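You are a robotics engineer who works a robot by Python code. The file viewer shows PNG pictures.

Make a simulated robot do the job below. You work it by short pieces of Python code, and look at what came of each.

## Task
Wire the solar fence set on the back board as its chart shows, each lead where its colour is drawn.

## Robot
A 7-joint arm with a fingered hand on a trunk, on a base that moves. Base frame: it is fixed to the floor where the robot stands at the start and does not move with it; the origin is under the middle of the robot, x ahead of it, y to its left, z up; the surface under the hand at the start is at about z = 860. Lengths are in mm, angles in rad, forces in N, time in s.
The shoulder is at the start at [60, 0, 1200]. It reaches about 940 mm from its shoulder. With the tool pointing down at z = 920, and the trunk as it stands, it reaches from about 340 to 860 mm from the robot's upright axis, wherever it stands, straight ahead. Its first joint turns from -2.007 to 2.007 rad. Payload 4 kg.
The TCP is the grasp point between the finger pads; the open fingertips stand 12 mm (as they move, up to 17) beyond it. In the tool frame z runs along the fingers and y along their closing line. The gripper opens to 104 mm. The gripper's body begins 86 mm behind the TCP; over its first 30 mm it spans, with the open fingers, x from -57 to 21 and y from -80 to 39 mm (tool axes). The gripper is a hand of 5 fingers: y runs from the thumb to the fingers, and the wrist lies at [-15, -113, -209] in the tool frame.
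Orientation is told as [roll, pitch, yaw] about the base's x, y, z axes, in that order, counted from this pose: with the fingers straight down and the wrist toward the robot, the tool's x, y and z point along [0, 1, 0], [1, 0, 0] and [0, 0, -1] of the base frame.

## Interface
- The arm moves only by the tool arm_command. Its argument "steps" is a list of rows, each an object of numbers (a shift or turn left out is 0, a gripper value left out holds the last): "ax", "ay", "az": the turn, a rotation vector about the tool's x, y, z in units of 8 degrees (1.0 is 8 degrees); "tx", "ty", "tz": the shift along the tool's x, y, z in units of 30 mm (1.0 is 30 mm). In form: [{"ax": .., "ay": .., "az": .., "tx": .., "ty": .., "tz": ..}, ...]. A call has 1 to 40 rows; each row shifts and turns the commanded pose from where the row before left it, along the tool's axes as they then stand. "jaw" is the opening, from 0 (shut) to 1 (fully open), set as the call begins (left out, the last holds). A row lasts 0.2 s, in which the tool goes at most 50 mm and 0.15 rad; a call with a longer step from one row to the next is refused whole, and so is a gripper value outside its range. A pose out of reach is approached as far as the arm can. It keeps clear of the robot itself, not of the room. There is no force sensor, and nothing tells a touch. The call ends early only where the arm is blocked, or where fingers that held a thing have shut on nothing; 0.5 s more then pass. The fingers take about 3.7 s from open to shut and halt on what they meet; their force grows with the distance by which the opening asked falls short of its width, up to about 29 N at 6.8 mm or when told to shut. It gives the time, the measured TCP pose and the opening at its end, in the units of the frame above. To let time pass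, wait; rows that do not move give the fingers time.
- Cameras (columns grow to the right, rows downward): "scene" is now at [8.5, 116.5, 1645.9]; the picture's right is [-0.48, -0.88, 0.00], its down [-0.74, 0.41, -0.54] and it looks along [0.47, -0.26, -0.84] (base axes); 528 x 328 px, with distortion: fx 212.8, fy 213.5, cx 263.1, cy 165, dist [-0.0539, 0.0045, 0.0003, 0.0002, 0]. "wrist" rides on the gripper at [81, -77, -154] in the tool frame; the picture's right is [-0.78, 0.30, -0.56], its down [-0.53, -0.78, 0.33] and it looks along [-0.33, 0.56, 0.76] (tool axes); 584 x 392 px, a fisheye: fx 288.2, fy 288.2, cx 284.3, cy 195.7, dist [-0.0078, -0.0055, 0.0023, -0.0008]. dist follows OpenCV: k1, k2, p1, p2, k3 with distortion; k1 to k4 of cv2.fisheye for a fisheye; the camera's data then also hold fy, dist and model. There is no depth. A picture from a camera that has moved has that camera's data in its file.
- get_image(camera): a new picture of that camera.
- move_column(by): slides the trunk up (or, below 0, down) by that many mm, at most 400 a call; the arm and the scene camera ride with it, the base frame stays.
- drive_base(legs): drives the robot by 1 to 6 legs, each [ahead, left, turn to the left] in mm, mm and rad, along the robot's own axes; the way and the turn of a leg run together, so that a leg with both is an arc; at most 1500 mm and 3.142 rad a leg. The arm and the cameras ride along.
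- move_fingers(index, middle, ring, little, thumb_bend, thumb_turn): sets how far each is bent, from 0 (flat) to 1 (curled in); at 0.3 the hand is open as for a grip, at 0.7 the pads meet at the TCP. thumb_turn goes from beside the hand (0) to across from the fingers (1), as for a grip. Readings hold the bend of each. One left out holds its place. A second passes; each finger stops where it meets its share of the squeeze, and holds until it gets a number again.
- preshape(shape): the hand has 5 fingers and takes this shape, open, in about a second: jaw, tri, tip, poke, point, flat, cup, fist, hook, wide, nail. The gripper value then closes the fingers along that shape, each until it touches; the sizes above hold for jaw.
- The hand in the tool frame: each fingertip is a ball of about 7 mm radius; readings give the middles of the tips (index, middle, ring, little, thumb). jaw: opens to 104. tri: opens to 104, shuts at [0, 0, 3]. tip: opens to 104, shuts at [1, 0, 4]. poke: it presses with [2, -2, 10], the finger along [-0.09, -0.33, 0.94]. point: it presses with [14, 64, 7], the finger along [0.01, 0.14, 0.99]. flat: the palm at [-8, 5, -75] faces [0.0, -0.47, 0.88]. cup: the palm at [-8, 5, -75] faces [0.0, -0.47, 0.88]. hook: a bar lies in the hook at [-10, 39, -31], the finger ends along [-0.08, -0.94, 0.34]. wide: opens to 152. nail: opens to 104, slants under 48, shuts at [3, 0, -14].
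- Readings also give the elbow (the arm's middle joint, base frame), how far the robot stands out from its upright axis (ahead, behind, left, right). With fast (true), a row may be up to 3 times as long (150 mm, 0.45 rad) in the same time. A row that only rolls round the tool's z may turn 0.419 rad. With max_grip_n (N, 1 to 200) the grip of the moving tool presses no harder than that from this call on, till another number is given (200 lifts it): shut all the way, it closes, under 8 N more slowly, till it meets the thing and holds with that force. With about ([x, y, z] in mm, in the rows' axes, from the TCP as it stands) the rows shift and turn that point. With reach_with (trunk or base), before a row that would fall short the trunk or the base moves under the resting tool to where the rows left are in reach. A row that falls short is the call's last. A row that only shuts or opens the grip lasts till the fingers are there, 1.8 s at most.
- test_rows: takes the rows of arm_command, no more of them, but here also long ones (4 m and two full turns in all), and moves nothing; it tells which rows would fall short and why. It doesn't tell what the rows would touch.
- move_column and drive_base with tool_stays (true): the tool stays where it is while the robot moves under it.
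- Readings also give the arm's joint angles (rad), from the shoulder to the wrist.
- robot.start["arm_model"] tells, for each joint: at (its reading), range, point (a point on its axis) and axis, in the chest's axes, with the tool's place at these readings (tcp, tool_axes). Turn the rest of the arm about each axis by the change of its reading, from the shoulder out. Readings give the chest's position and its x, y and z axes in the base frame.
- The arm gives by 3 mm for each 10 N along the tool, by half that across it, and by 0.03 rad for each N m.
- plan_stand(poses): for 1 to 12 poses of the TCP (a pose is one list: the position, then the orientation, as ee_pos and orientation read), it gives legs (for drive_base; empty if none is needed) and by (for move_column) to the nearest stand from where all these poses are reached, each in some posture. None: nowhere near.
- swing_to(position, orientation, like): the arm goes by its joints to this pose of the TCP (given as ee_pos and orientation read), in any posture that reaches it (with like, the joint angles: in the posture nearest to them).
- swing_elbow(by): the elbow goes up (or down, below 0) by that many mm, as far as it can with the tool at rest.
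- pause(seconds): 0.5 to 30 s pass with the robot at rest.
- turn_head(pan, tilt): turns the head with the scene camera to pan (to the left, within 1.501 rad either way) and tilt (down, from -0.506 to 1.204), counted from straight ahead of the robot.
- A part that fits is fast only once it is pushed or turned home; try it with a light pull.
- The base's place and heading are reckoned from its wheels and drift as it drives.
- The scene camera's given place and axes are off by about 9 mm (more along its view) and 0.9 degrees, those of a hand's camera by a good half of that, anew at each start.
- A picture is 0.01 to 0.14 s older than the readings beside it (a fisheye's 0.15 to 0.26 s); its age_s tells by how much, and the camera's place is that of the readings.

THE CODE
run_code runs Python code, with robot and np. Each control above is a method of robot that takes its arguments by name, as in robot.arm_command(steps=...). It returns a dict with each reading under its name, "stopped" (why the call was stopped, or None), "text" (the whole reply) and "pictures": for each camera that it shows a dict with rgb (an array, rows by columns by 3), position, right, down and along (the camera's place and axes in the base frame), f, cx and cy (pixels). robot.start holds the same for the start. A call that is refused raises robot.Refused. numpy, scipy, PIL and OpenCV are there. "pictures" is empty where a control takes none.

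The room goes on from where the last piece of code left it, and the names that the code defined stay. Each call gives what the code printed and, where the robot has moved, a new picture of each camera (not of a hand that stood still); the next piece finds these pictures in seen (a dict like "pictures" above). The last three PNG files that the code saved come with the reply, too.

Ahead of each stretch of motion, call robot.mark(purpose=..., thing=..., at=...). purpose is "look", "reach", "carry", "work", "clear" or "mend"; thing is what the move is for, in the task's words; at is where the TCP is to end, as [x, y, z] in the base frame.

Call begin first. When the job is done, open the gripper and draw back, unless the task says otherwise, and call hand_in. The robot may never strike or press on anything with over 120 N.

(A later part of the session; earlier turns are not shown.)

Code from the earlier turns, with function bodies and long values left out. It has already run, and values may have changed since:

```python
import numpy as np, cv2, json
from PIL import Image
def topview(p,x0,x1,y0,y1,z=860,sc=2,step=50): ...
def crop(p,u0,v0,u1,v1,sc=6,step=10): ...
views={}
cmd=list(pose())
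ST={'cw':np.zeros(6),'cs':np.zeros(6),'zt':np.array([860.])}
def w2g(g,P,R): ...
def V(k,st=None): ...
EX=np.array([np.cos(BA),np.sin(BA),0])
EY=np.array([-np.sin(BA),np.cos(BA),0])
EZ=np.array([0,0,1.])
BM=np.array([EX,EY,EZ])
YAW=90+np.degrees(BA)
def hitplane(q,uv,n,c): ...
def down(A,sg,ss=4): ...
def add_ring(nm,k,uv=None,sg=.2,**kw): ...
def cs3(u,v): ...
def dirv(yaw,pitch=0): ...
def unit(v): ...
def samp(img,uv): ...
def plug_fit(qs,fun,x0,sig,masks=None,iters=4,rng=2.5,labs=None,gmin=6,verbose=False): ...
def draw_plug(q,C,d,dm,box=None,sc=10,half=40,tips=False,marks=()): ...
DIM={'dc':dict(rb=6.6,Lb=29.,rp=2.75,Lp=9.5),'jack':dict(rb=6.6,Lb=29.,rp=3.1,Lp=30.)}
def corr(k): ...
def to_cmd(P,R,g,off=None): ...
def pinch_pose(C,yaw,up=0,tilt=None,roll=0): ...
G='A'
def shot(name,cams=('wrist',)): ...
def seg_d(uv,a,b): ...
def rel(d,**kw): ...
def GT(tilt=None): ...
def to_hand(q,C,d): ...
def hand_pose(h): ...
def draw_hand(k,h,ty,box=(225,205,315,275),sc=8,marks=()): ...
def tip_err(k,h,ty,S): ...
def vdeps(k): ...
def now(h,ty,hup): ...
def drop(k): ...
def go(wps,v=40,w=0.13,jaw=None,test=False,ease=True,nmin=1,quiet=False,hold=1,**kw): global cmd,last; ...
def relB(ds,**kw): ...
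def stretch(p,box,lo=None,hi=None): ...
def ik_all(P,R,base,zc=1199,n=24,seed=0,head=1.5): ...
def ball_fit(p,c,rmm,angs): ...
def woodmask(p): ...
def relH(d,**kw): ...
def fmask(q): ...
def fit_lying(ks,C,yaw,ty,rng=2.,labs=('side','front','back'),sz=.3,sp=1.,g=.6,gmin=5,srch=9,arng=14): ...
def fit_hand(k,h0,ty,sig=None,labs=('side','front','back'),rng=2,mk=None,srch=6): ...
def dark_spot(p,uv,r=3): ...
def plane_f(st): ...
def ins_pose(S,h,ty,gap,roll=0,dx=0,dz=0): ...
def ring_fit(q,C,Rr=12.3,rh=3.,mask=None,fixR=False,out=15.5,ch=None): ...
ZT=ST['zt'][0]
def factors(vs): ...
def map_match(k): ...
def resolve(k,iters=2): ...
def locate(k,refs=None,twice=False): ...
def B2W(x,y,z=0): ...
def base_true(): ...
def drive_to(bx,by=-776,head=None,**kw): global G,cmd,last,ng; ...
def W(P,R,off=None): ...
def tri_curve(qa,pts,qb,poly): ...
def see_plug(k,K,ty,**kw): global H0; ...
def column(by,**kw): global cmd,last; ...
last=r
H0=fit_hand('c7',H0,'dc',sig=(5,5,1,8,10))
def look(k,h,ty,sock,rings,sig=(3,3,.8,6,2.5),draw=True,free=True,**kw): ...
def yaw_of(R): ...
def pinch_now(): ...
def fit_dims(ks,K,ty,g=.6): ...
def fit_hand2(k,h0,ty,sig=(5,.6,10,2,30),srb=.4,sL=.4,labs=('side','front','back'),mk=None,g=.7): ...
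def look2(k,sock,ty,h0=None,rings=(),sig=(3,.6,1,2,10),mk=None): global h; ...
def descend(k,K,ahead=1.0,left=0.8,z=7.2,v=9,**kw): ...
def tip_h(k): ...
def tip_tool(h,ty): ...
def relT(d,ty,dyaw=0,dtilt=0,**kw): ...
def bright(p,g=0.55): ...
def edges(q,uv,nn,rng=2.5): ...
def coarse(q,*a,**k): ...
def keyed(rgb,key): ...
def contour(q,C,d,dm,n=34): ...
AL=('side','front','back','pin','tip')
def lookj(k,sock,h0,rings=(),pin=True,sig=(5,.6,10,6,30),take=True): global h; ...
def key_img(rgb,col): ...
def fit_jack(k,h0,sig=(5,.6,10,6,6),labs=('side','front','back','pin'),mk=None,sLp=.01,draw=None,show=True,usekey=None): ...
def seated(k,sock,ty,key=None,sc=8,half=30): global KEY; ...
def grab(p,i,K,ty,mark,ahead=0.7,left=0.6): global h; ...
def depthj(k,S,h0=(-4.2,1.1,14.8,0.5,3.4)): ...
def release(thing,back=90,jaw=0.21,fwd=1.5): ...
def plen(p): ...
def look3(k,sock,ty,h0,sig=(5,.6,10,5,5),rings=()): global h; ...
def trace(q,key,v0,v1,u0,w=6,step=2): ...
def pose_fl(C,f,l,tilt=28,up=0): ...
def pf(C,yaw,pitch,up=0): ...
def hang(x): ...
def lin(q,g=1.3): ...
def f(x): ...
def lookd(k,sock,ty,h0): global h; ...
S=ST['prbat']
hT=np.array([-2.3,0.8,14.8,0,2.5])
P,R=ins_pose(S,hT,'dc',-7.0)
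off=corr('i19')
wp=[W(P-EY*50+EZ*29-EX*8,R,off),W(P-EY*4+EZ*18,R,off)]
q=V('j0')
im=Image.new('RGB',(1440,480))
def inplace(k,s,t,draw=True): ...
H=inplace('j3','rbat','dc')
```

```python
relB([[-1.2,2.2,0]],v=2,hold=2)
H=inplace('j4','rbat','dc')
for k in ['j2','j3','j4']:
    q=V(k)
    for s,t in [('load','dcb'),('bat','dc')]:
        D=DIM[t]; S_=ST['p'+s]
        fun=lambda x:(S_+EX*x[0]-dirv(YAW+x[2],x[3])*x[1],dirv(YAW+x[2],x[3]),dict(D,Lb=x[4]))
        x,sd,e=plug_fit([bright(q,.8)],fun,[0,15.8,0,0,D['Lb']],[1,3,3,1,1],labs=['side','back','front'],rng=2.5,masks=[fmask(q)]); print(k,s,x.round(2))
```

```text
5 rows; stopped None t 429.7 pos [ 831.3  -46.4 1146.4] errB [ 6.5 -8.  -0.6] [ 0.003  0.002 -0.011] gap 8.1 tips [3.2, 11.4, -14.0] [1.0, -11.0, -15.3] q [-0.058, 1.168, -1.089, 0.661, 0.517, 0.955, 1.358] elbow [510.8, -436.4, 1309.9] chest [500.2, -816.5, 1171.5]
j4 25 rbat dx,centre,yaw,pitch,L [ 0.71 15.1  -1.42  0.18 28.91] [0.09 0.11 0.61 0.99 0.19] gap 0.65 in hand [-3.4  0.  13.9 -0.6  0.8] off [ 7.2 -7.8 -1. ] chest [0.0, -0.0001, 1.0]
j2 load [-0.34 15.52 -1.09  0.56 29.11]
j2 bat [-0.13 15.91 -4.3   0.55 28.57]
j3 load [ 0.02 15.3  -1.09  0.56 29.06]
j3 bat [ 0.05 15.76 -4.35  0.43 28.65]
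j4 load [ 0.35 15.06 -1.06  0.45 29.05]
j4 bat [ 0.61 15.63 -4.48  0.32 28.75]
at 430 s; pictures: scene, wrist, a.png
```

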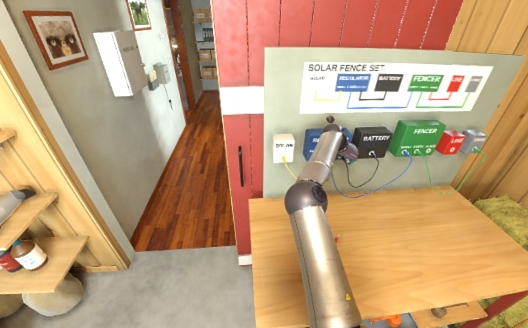

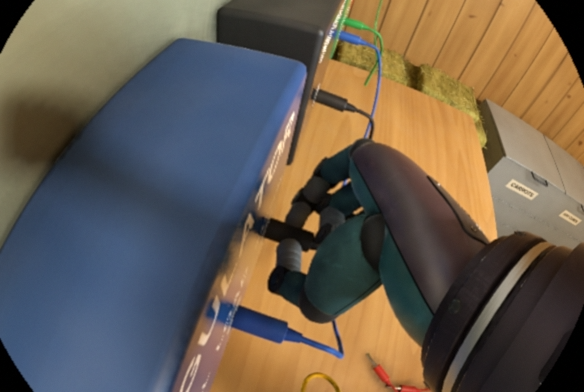

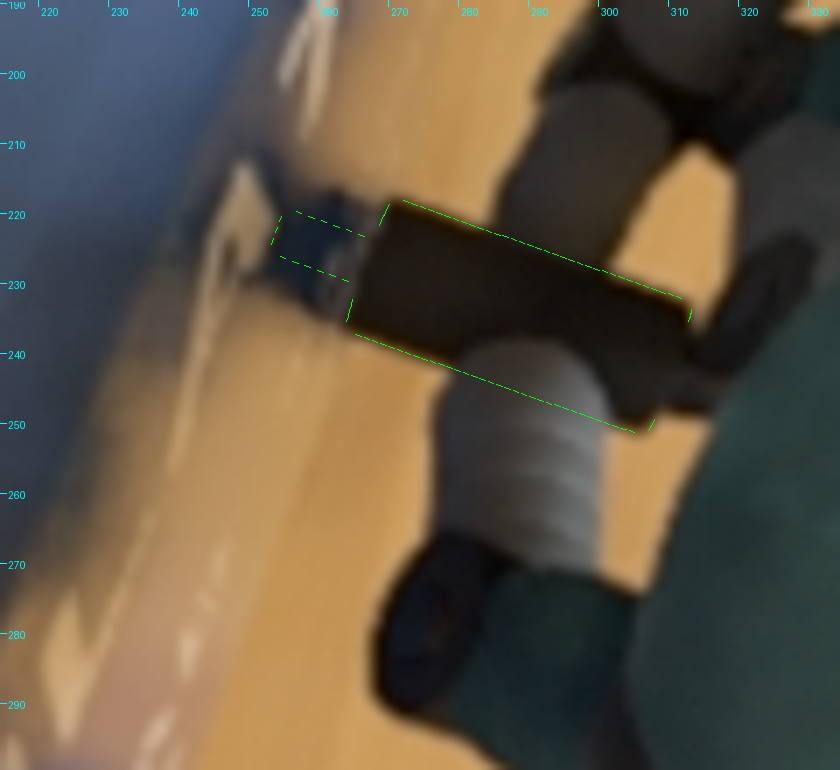

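```python
relB([[5.4,-11.6,0]],v=3,hold=2)
H=inplace('j5','rbat','dc')
release('black plug in the regulator BATTERY socket',back=85,jaw=0.17,fwd=1.6)
shot('j6',cams=('wrist','scene')); locate('j6')
im=Image.new('RGB',(1920,480))
for i,(s,t) in enumerate([('panel','dcy'),('load','dcb'),('rbat','dc'),('bat','dc')]): im.paste(seated('j6',s,t),(480*i,0))
im.save('a.png')
topview(V('i9s'),600,880,-480,-190,z=866,sc=3).save('b.png')
```

```text
8 rows; stopped None t 431.4 pos [ 830.8  -47.2 1146.4] errB [ 0.7  2.8 -0.6] [0.005 0.003 0.001] gap 7.8 tips [3.2, 11.4, -14.0] [3.2, -11.2, -16.1] q [-0.073, 1.147, -1.082, 0.71, 0.517, 0.925, 1.328] elbow [507.9, -436.3, 1316.8] chest [498.8, -812.1, 1170.6]
j5 26 rbat dx,centre,yaw,pitch,L [-0.18 15.62 -1.96  0.26 28.82] [0.09 0.11 0.61 1.01 0.19] gap 1.21 in hand [-1.7  0.5 14.4 -1.8  0.8] off [ 1.2  1.7 -1.4] chest [-0.0001, 0.0028, 1.0]
5 rows; stopped None t 434.2 pos [ 831.7  -48.7 1150.5] errB [ 1.7  0.3 -0.5] [0.005 0.003 0.   ] gap 18.0 tips [3.2, 16.8, -14.2] [3.0, -16.8, -15.4] q [-0.066, 1.145, -1.082, 0.698, 0.515, 0.934, 1.332] elbow [510.6, -438.2, 1315.0] chest [499.4, -813.1, 1171.1]
9 rows; stopped None t 436.2 pos [ 823.2 -133.2 1174.1] errB [-0.3  0.4 -0.9] [0.006 0.001 0.002] gap 18.0 tips [3.2, 16.8, -14.2] [3.0, -16.8, -15.4] q [-0.265, 0.934, -1.134, 1.162, 0.513, 0.759, 1.155] elbow [450.0, -476.8, 1380.5] chest [499.1, -813.6, 1171.6]
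j6 31 dv [ 0.4   0.32 -0.97 -0.3   0.36 -0.57] g [6.84 2.69 3.59]
j6 panel ring shift [-0.84 -0.14  0.09] dx,gap,yaw,pitch,L [-0.31  1.55  0.17  0.05 29.69] [0.11 0.16 0.37 0.96 0.24] 0.3
j6 load ring shift [-0.73 -0.18 -0.18] dx,gap,yaw,pitch,L [-0.17  1.36 -0.71  1.11 30.2 ] [0.09 0.18 0.33 1.61 0.19] 0.17
j6 rbat ring shift [-0.37  0.16 -0.08] dx,gap,yaw,pitch,L [-0.24  1.66 -1.83  0.63 29.2 ] [0.09 0.16 0.57 1.2  0.2 ] 0.12
j6 bat ring shift [ 0.04 -0.15 -0.03] dx,gap,yaw,pitch,L [-0.33  1.15 -4.17  0.66 28.69] [0.19 0.22 1.54 1.24 0.3 ] 0.16
at 436 s; pictures: scene, wrist, a.png, b.png
```

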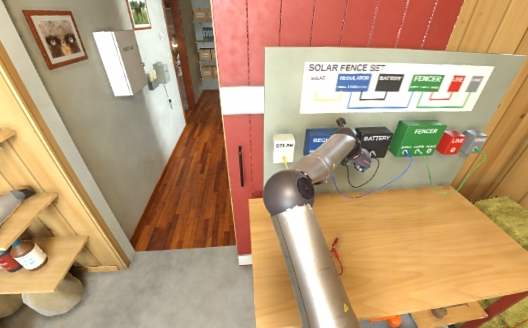

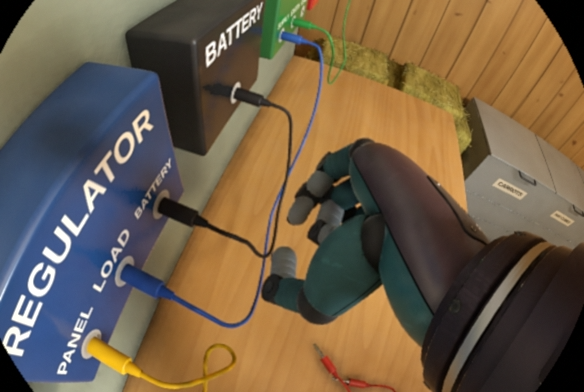

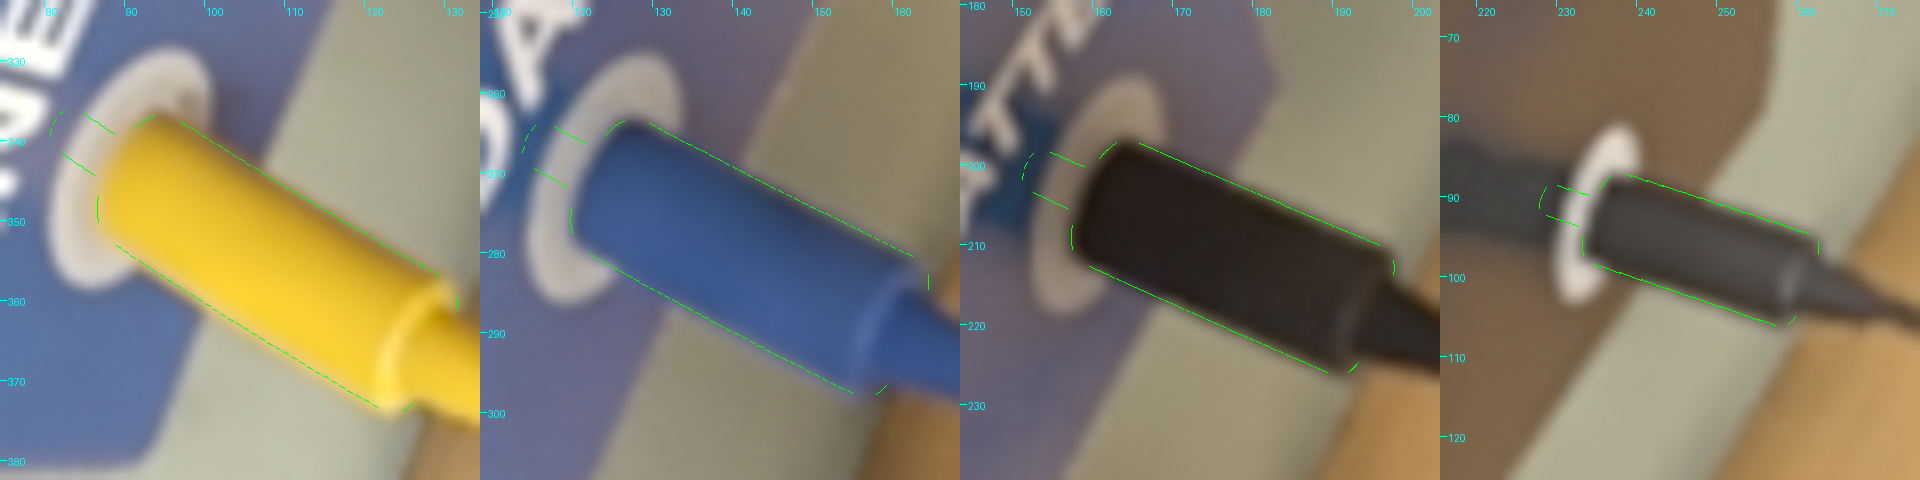

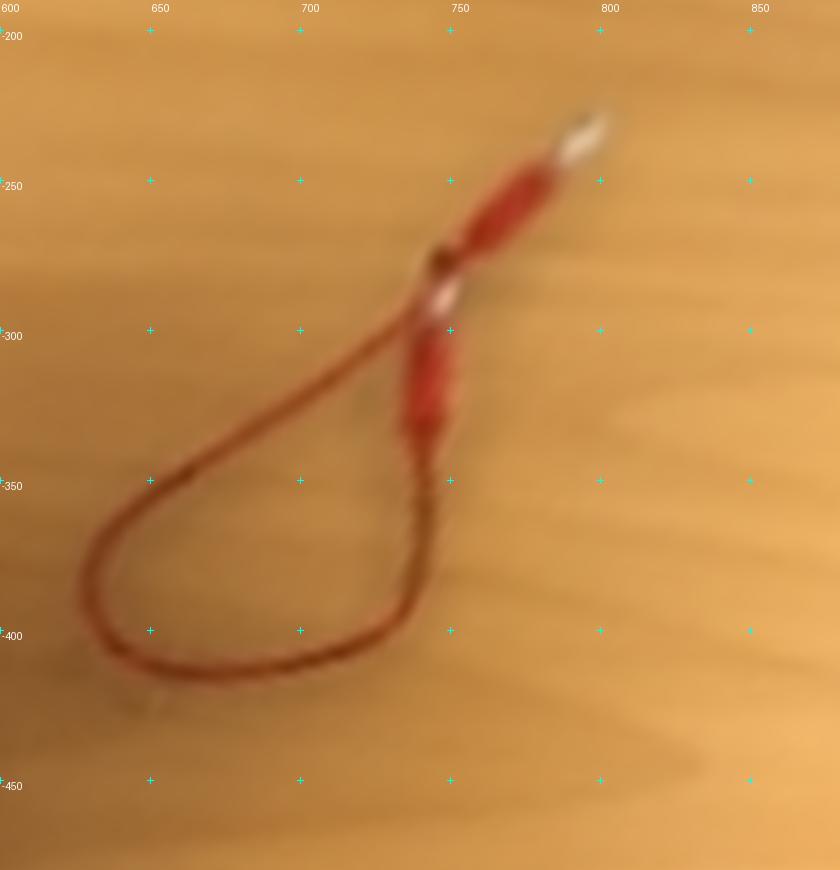

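```python
im=Image.new('RGB',(1700,840)); im.paste(crop(V('j6'),300,330,400,392,sc=9),(0,0)); im.paste(topview(V('j6'),680,840,-370,-202,z=866.6,sc=5,step=20),(900,0)); im.save('a.png')
print(last['fingertips'])
print({k:(BM@ST[k]).round(1) for k in ST if k.startswith('p') and len(ST[k])==3})
```

```text
[[3.2, 16.8, -14.2], [-8.0, -3.9, -46.3], [-25.4, -7.0, -56.2], [-37.0, -8.1, -62.2], [3.0, -16.8, -15.4]]
{'pk1': array([ 818. , -331.2,  866.6]), 'pk2': array([ 833.6, -368.2,  866.6]), 'pb1': array([ 842.9, -236.1,  867. ]), 'pb2': array([ 835.7, -275.2,  867.3]), 'pr1': array([ 737.9, -124.7,  866.8]), 'pr2': array([ 709.8, -152.4,  866.8]), 'pcFR': array([1627.4, -493.6,  859.9]), 'ppanel': array([ 716.7,   30. , 1160. ]), 'pload': array([ 776.7,   30.1, 1160.1]), 'prbat': array([ 836.5,   30.1, 1160. ]), 'pbat': array([ 986.5,   30.3, 1160. ]), 'psupply': array([1151.3,   30.5, 1160. ]), 'pearth': array([1216.2,   30.6, 1160. ]), 'pfence': array([1281.2,   30.6, 1160. ]), 'pline': array([1416. ,   30.8, 1160. ]), 'pstake': array([1545.9,   30.9, 1160. ]), 'psolar': array([ 576.5,   29.8, 1160. ]), 'plane': array([ -53.7, 1159.2,    1.1])}
at 436 s; pictures: a.png
```

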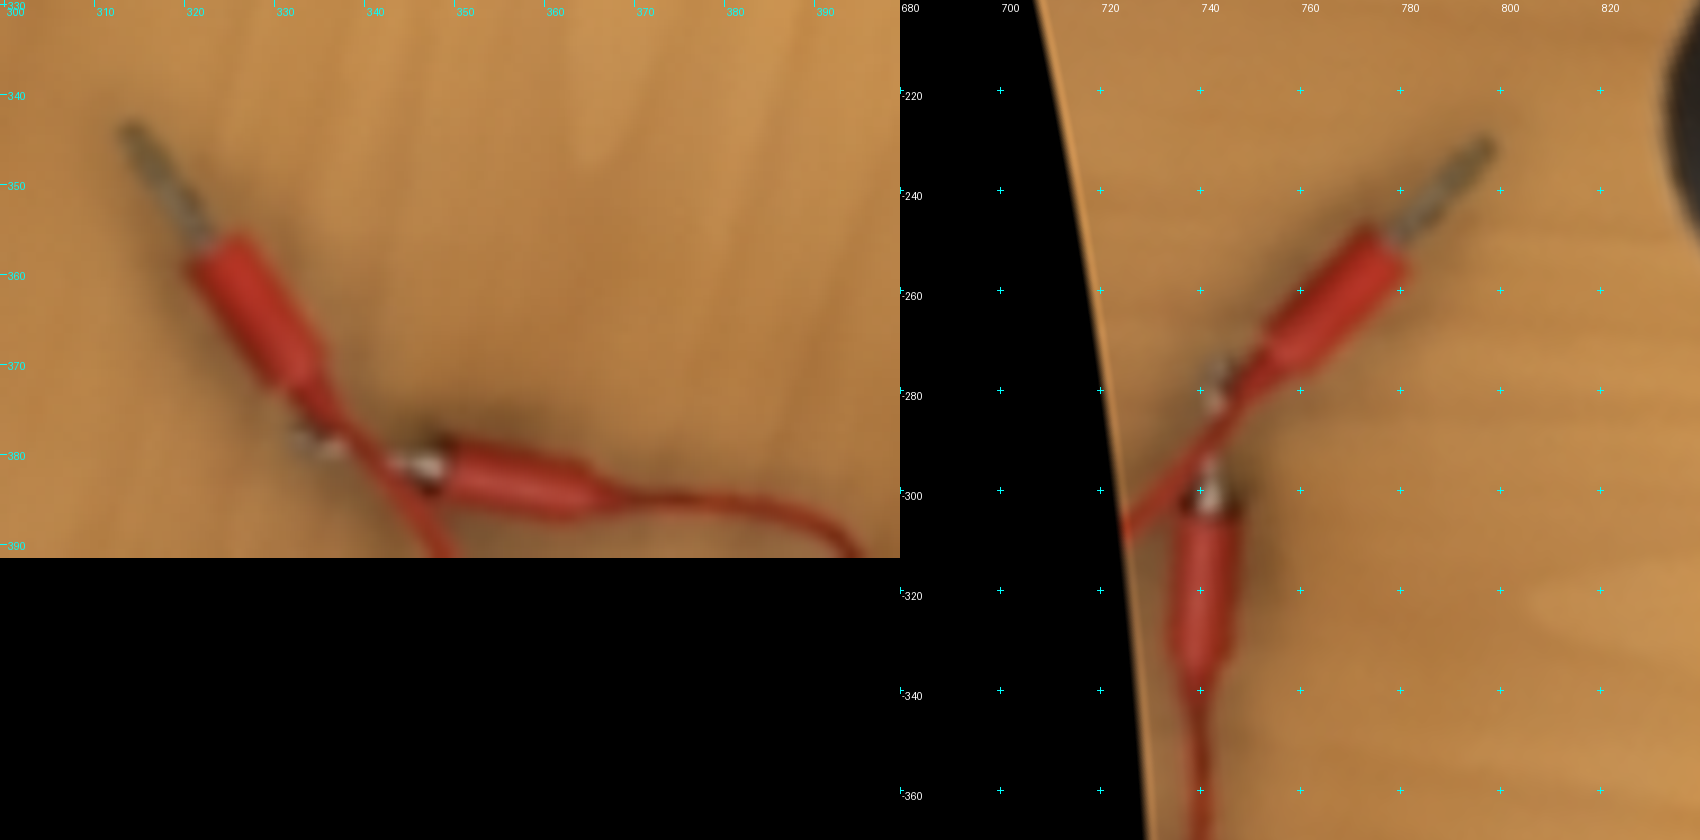

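```python
pts=tri_curve(V('j6'),[(170,387),(200,381),(225,368),(234,357),(228,348),(215,346),(206,357),(205,380)],V('i19'),[(205,226),(235,235),(262,237),(278,243),(270,242),(253,241),(248,270),(238,310),(215,355),(190,391)])
print(np.c_[(pts[:,:3]@BM.T),pts[:,3]].round())
KEY='red'; COL='red'
K=fit_lying(['j6'],[767,-262],46,'jack',srch=0,sp=5)
P,R=pinch_pose(np.r_[K[:2],ZT+7.3],K[3],up=0); print('cam',BM@(P+R@[81,-77,-154]),'wrist',BM@(P+R@[-15,-113,-209]))
C=np.r_[K[:2],ZT+7.3]
wp=[W(*pinch_pose(B2W(825,-170,1130),72)),W(*pinch_pose(C-EY*8,K[3]+4,up=110)),W(*pinch_pose(C,K[3],up=20))]
t=go(wp+[W(*pinch_pose(C,K[3],up=-3))],test=True)
```

```text
[[ 716.  -33. 1158.    0.]
 [ 722.  -44. 1108.    0.]
 [ 740.  -59. 1112.    0.]
 [ 752.  -62. 1087.    0.]
 [ 758.  -53. 1067.    0.]
 [ 755.  -35. 1013.    0.]
 [ 743.  -41. 1104.    0.]
 [ 718.  -42. 1052.    0.]]
plug [ 767.11 -262.22  866.42   44.73   -2.16] [0.16 0.19 0.3  1.   3.52] 0.1
cam [ 728.869 -152.174 1027.953] wrist [ 629.024 -211.804 1031.446]
13 every row is in reach
at 436 s; pictures: scene, wrist
```

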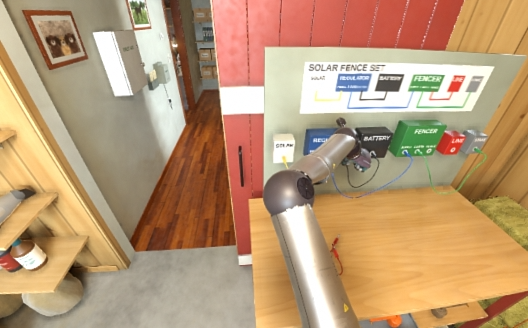

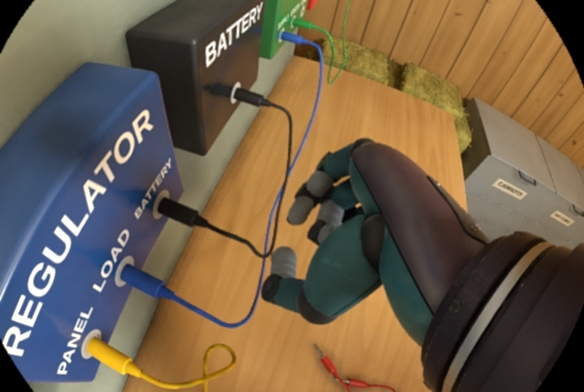

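```python
robot.mark(purpose='reach',thing='red lead, first plug',at=[float(v) for v in P])
go(wp,jaw=0.22,max_grip_n=200,hold=3)
shot('k0'); locate('k0',twice=True); K=see_plug('k0',K,'jack'); print(tip_h('k0'))
```

```text
14 rows; stopped None t 439.8 pos [ 766.9 -263.9  873.4] errB [ 1.2 -1.5 -0.6] [ 0.    -0.002  0.001] gap 22.8 tips [2.6, 17.7, -13.4] [3.1, -19.3, -14.4] q [-0.565, 1.541, -1.185, 1.475, 0.667, 0.791, 2.049] elbow [341.6, -450.0, 1179.8] chest [498.4, -813.9, 1170.7]
k0 50 dv [-1.34 -0.06 -1.28  0.23 -0.14  1.69] g [6.77 2.68 3.68]
plug [ 768.6  -261.25  866.45   46.84   -0.  ] [0.1  0.09 0.01 0.46 0.1 ] 0.28
plug-pinch (fwd,left,up) [  1.6  -0.3 -19.7] yaw 2.0 tip heights [25.7 26.8] chest [-0.0008, 0.002, 1.0]
26.48936813417231
at 440 s; pictures: scene, wrist, a.png
```

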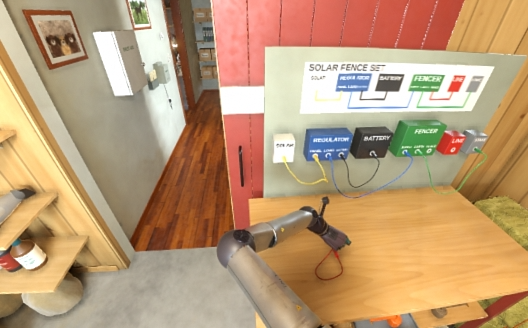

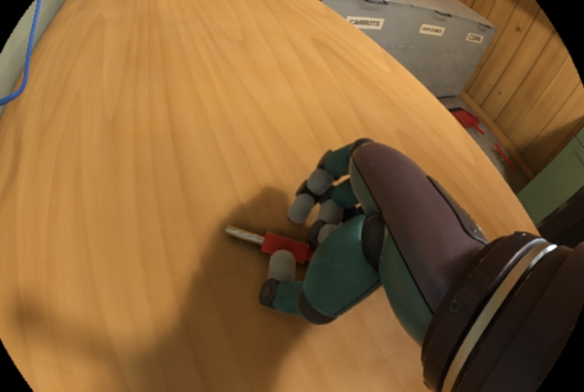

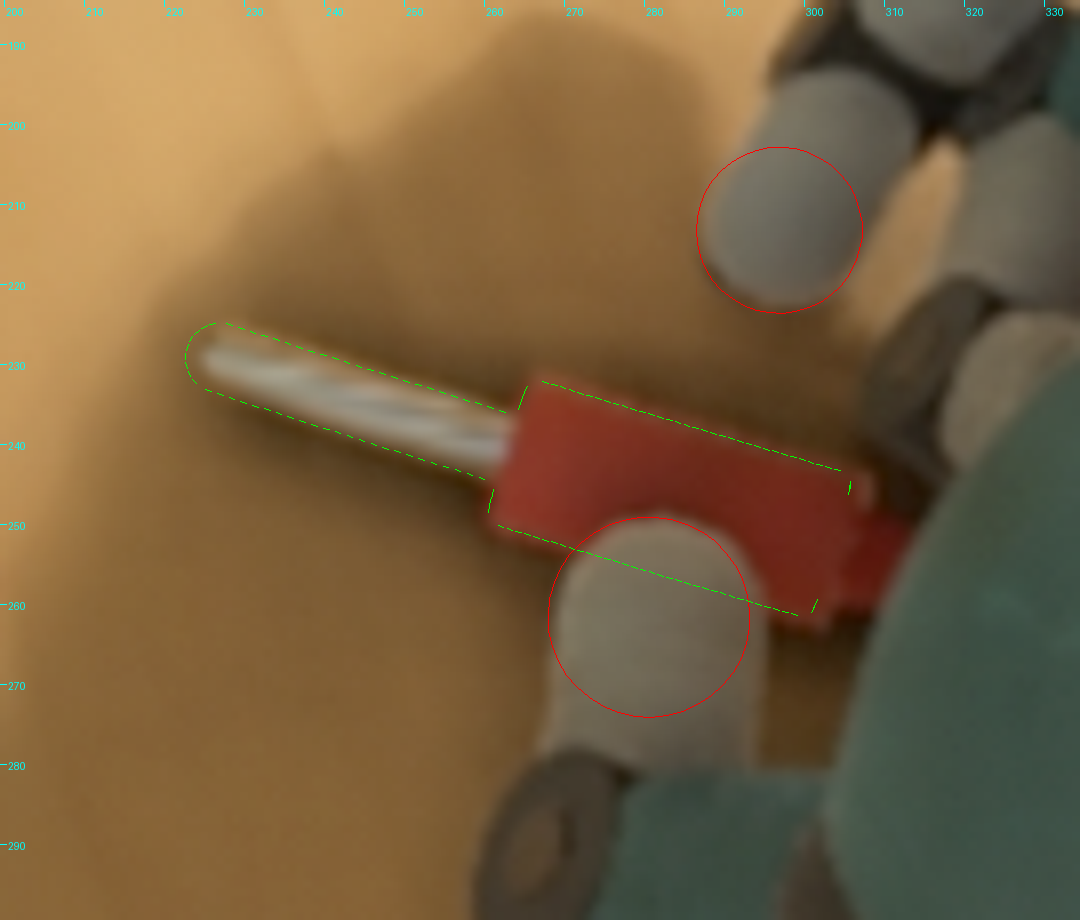

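```python
D=DIM['jack']
def rq(k,g=.7): 
    q=bright(V(k),g); return dict(q,key=key_img(views[k]['rgb'],'red'))
fun=lambda x:(x[:3],dirv(x[3],x[4]),dict(D,rb=x[5],Lb=x[6]))
for ks in (['k0'],['k0','j6']):
    x,sd,e=plug_fit([rq(k) for k in ks],fun,[K[0]-.5,K[1]-.5,ZT+7,K[3],-3,6.9,30.5],[5,5,2,5,5,1,2],masks=[fmask(V(k)) for k in ks],labs=['side','front','back'],rng=2.5); print(ks,x.round(2),sd.round(2),e)
KEY=None
x2,sd,e=plug_fit([bright(V('k0'),.7)],fun,[K[0]-.5,K[1]-.5,ZT+7,K[3],-3,6.9,30.5],[5,5,2,5,5,1,2],masks=[fmask(V('k0'))],labs=['side','front','back'],rng=2.5); print(x2.round(2),e)
gk=[k for k in views if k[0] in 'fg' and 'cmd' in views[k] and views[k]['r']['finger_gap']>15 and 20<tip_h(k)<35]; print(gk)
im=Image.new('RGB',(1760,1280)); im.paste(draw_plug(rq('k0'),*fun(x),box=(210,205,320,285),sc=8),(0,0)); im.paste(crop(bright(V('k0'),.7),210,205,320,285,sc=8),(0,640))
for i,k in enumerate(gk[:2]): im.paste(crop(bright(V(k),.7),210,205,320,285,sc=8),(880,640*i)); print(k,tip_h(k))
im.save('a.png'); KEY='red'
```

```text
['k0'] [ 767.54 -260.57  866.88   43.66   -5.52    7.23   30.32] [0.61 0.59 1.94 1.78 3.91 0.1  0.56] 0.22796944566870422
['k0', 'j6'] [ 767.67 -260.76  868.65   43.45   -7.11    6.29   29.86] [0.16 0.16 0.52 0.87 2.03 0.07 0.28] 0.33511196280303646
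[ 767.63 -261.97  867.06   45.     -3.1     7.28   30.93] 0.14138562019964648
['f0', 'g0']
f0 28.464857885011725
g0 30.75805483523345
at 440 s; pictures: a.png
```

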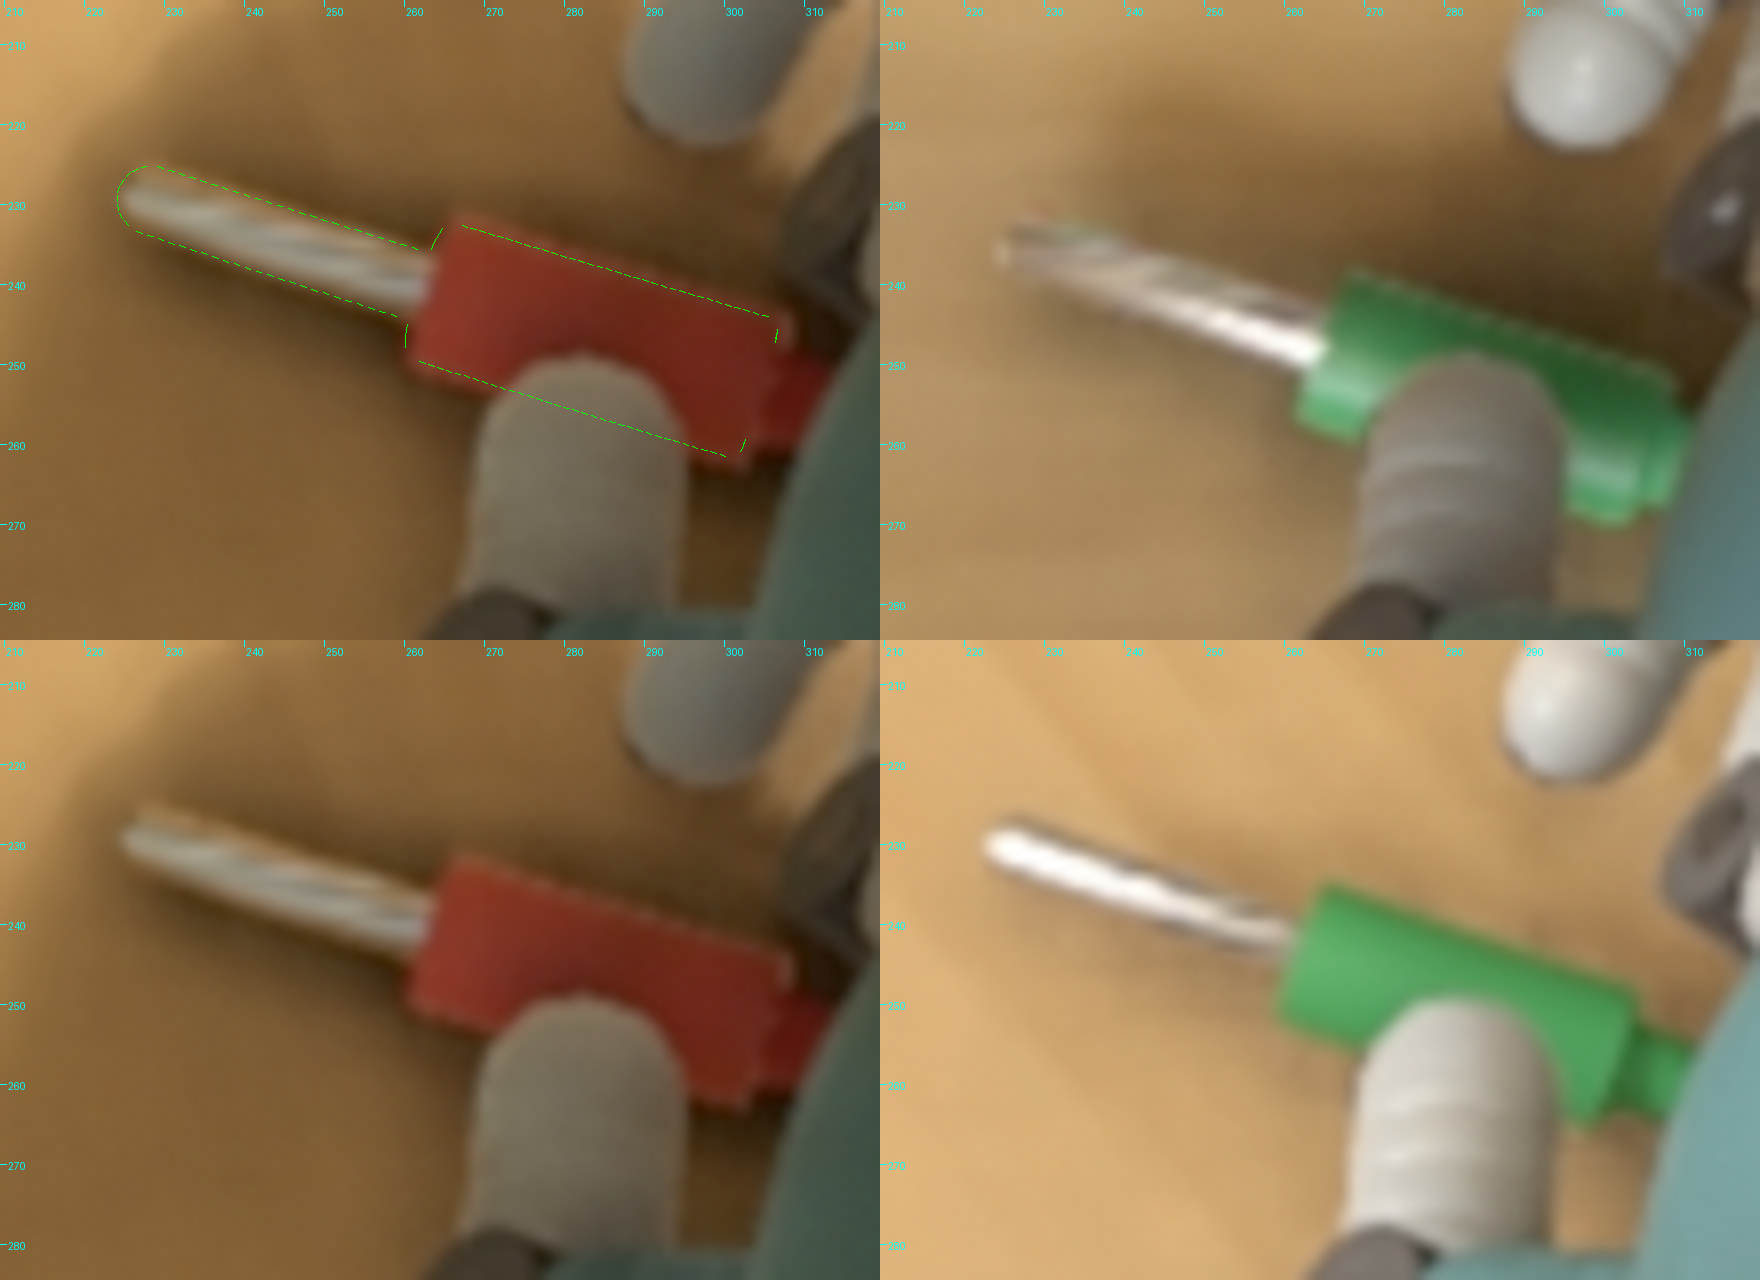

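```python
K=np.array([767.6,-260.9,868,44.0,0]); S=ST['pfence']
mk_=dict(purpose='carry',thing='red lead, first plug to the fencer FENCE socket',at=[float(v) for v in ins_pose(S,np.array([-2,1,14,1,3]),'jack',-30)[0]])
descend('k0',K,ahead=1.0,left=0.8,z=7.5)
shot('k1'); locate('k1'); K1=see_plug('k1',K,'jack',sz=1.5,sp=4,srch=0); print('tip height',tip_h('k1'),H0.round(1))
```

```text
6 rows; stopped None t 441.2 pos [ 766.2 -263.4  859.8] errB [ 0.5 -1.8  4.9] [-0.023  0.009 -0.004] gap 22.8 tips [2.6, 17.7, -13.4] [3.1, -19.3, -14.4] q [-0.543, 1.566, -1.175, 1.426, 0.66, 0.829, 2.066] elbow [345.9, -442.1, 1173.6] chest [497.1, -815.3, 1171.1]
k1 45 dv [-0.16  0.34  0.73  3.42 -3.34  2.29] g [6.86 2.65 3.77]
plug [ 765.65 -259.51  872.84   45.1    -2.39] [0.42 0.39 1.04 1.94 4.02] 0.32
plug-pinch (fwd,left,up) [ 0.1  2.8 -0.7] yaw 1.2 tip heights [13.2 14. ] chest [-0.0015, 0.0008, 1.0]
tip height 13.869769468156846 [-3.9  3.6 13.   1.2 -1.2]
at 441 s; pictures: scene, wrist, a.png
```

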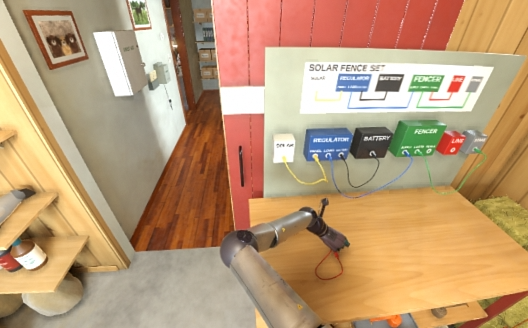

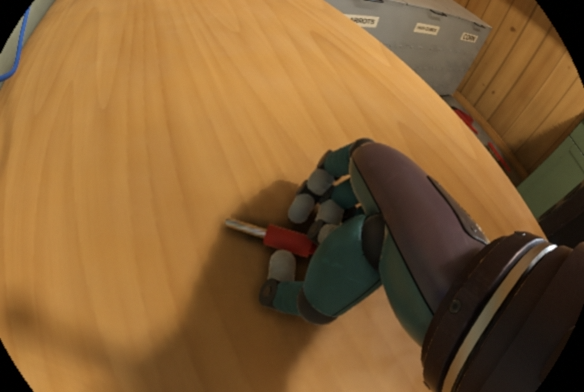

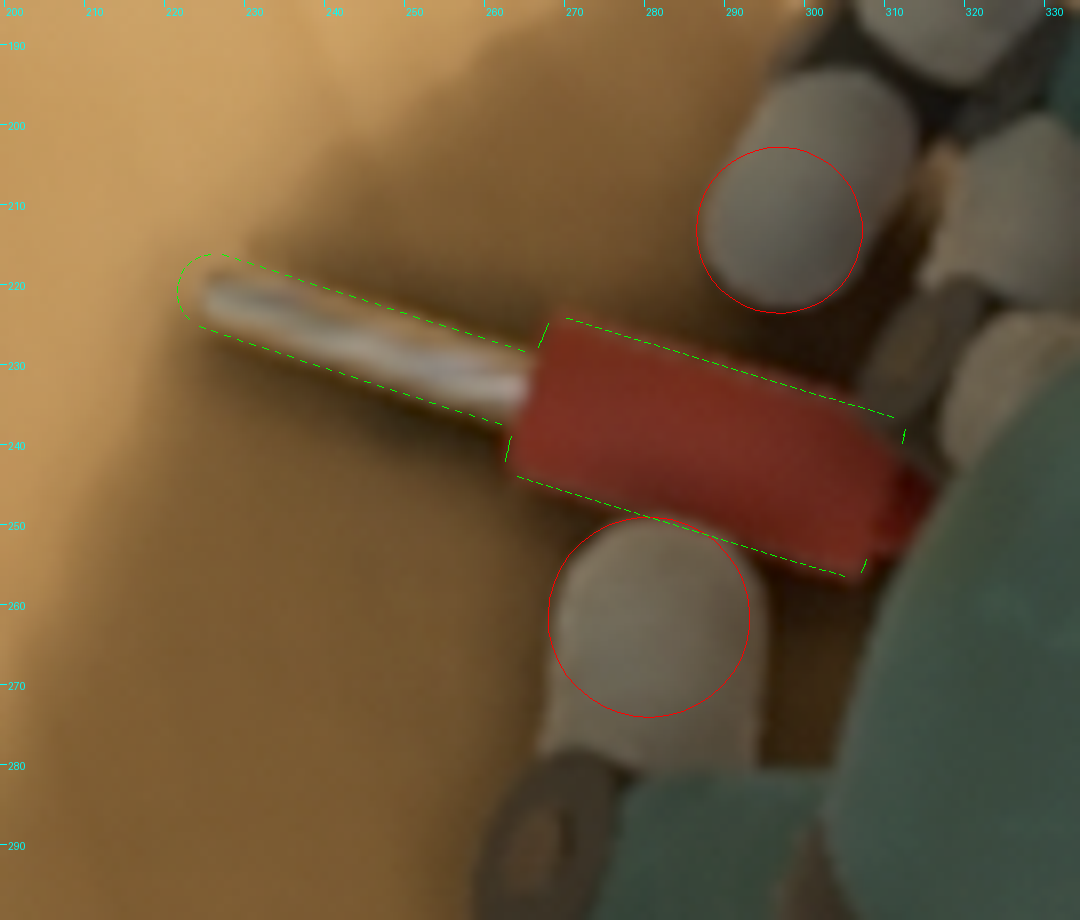

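```python
C=np.r_[K[:2],ZT+8.0]-dirv(K[3])*1.6-dirv(K[3]+90)*.3
go([W(*pinch_pose(C,K[3],up=3,tilt=23),off=corr('k0')),W(*pinch_pose(C,K[3],up=-.6,tilt=19),off=corr('k0'))],v=5,w=.04,hold=2) if False else None
o0=(w2g(G,V('k0')['P'],V('k0')['R'])[0]-views['k0']['cmd'][0], w2g(G,V('k0')['P'],V('k0')['R'])[1]@views['k0']['cmd'][1].T); print(o0[0])
go([W(*pinch_pose(C,K[3],up=3,tilt=23),off=o0),W(*pinch_pose(C,K[3],up=-.6,tilt=19),off=o0)],v=5,w=.04,hold=2)
shot('k2'); locate('k2'); print('tip height',tip_h('k2'))
q=V('k2'); print(to_hand(q,np.array([767.6,-260.9,868.3]),dirv(43.7,-7)).round(1))
D=DIM['jack']; fun=lambda x:(x[:3],dirv(x[3],x[4]),dict(D,rb=x[5],Lb=x[6]))
x,sd,e=plug_fit([rq('k2')],fun,[767.6,-260.9,868.3,43.7,-7,6.9,30],[5,5,.5,5,2,1,2],masks=[fmask(q)],labs=['side','front','back'],rng=3); print(x.round(2),sd.round(2),e,to_hand(q,*fun(x)[:2]).round(1))
draw_plug(rq('k2'),*fun(x),box=(200,185,335,290),sc=8).save('a.png')
```

```text
[ 0.018 -1.222 -1.394]
8 rows; stopped None t 442.9 pos [ 764.4 -262.8  853.4] errB [ 0.5 -0.1 -1.4] [-0.002 -0.    -0.001] gap 22.9 tips [2.6, 17.7, -13.4] [2.5, -19.7, -14.6] q [-0.466, 1.524, -1.138, 1.353, 0.634, 0.929, 1.981] elbow [370.8, -430.7, 1190.6] chest [498.5, -813.7, 1170.7]
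k2 29 dv [-0.07 -0.    0.04  3.54 -3.29 -0.25] g [6.83 2.69 3.77]
tip height 8.13144629494434
[-5.1 -0.3 14.  -0.2  1.9]
[ 765.86 -259.47  868.3    48.32   -7.36    7.55   30.2 ] [0.22 0.34 0.5  0.97 1.98 0.07 0.56] 0.5972744170273218 [-5.3  2.  14.   4.4  1.5]
at 443 s; pictures: scene, wrist, a.png
```

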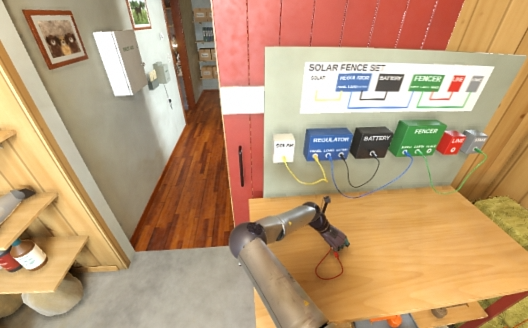

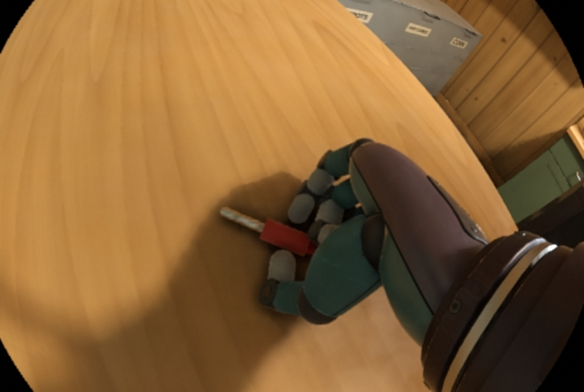

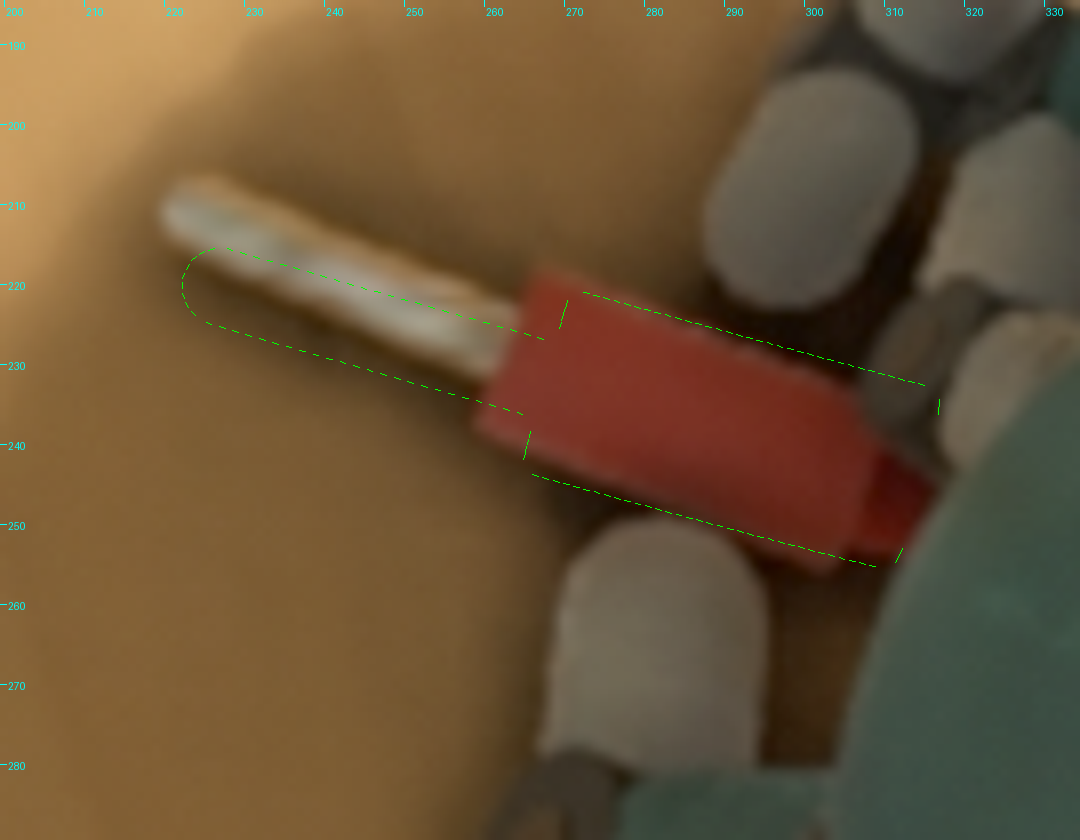

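```python
KEY=None; USEKEY=True
x=fit_jack('k2',[-1.7,1.5,14,-2,3],sig=(5,2,1,6,6),labs=AL,sLp=.2)
relH([0,0,-.5],jaw=0.0,max_grip_n=200,hold=4)
shot('k3'); locate('k3'); print('tip height',tip_h('k3')); dr=[]
x=fit_jack('k3',[-2,1,14,0,3],labs=AL,sLp=.2,draw=dr)
if 4<last['finger_gap']<11:
    robot.mark(**mk_); rel([0,0,24],v=5,hold=2); shot('k4')
    h=fit_jack('k4',[-2,1,14,0,3],labs=AL,sLp=.2,draw=dr)[:5]
im=Image.new('RGB',(1680,525))
for i,d in enumerate(dr): im.paste(d,(840*i,0))
im.save('a.png')
```

```text
k2 [-1.5   1.98 15.79 -1.57  1.39  7.1  30.66  3.1  30.33] sd [0.19 0.76 1.55 0.92 1.88] 0.49 slope 20.9 tip [43.4  0.7 16.9]
5 rows; stopped None t 445.3 pos [ 764.8 -262.3  852.9] errB [ 0.9  0.5 -1.4] [-0.002 -0.    -0.001] gap 7.2 tips [3.9, 8.8, -14.0] [1.9, -11.9, -16.3] q [-0.466, 1.525, -1.138, 1.349, 0.634, 0.929, 1.983] elbow [373.3, -431.1, 1186.0] chest [498.4, -813.9, 1170.7]
k3 29 dv [ 0.04 -0.85 -0.16  0.07  1.44  0.22] g [6.87 2.61 3.84]
tip height 6.951950368610483
k3 [-1.12  1.19 16.71 -0.95  2.92  6.19 29.43  3.1  30.21] sd [0.14 0.53 1.06 0.8  1.58] 0.27 slope 21.0 tip [43.6  0.4 19. ]
9 rows; stopped None t 447.2 pos [ 765.5 -262.7  877.7] errB [ 1.6  0.1 -0.6] [-0.002 -0.    -0.001] gap 7.3 tips [2.9, 10.3, -13.6] [3.0, -13.4, -15.6] q [-0.475, 1.48, -1.157, 1.374, 0.616, 0.946, 1.958] elbow [371.8, -434.0, 1203.0] chest [498.6, -813.7, 1170.7]
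k4 [-1.27  0.58 14.74 -1.66  4.34  6.47 29.22  3.09 30.51] sd [0.14 0.53 1.07 0.86 1.72] 0.34 slope 22.3 tip [43.7 -0.7 18.2]
at 447 s; pictures: scene, wrist, a.png
```

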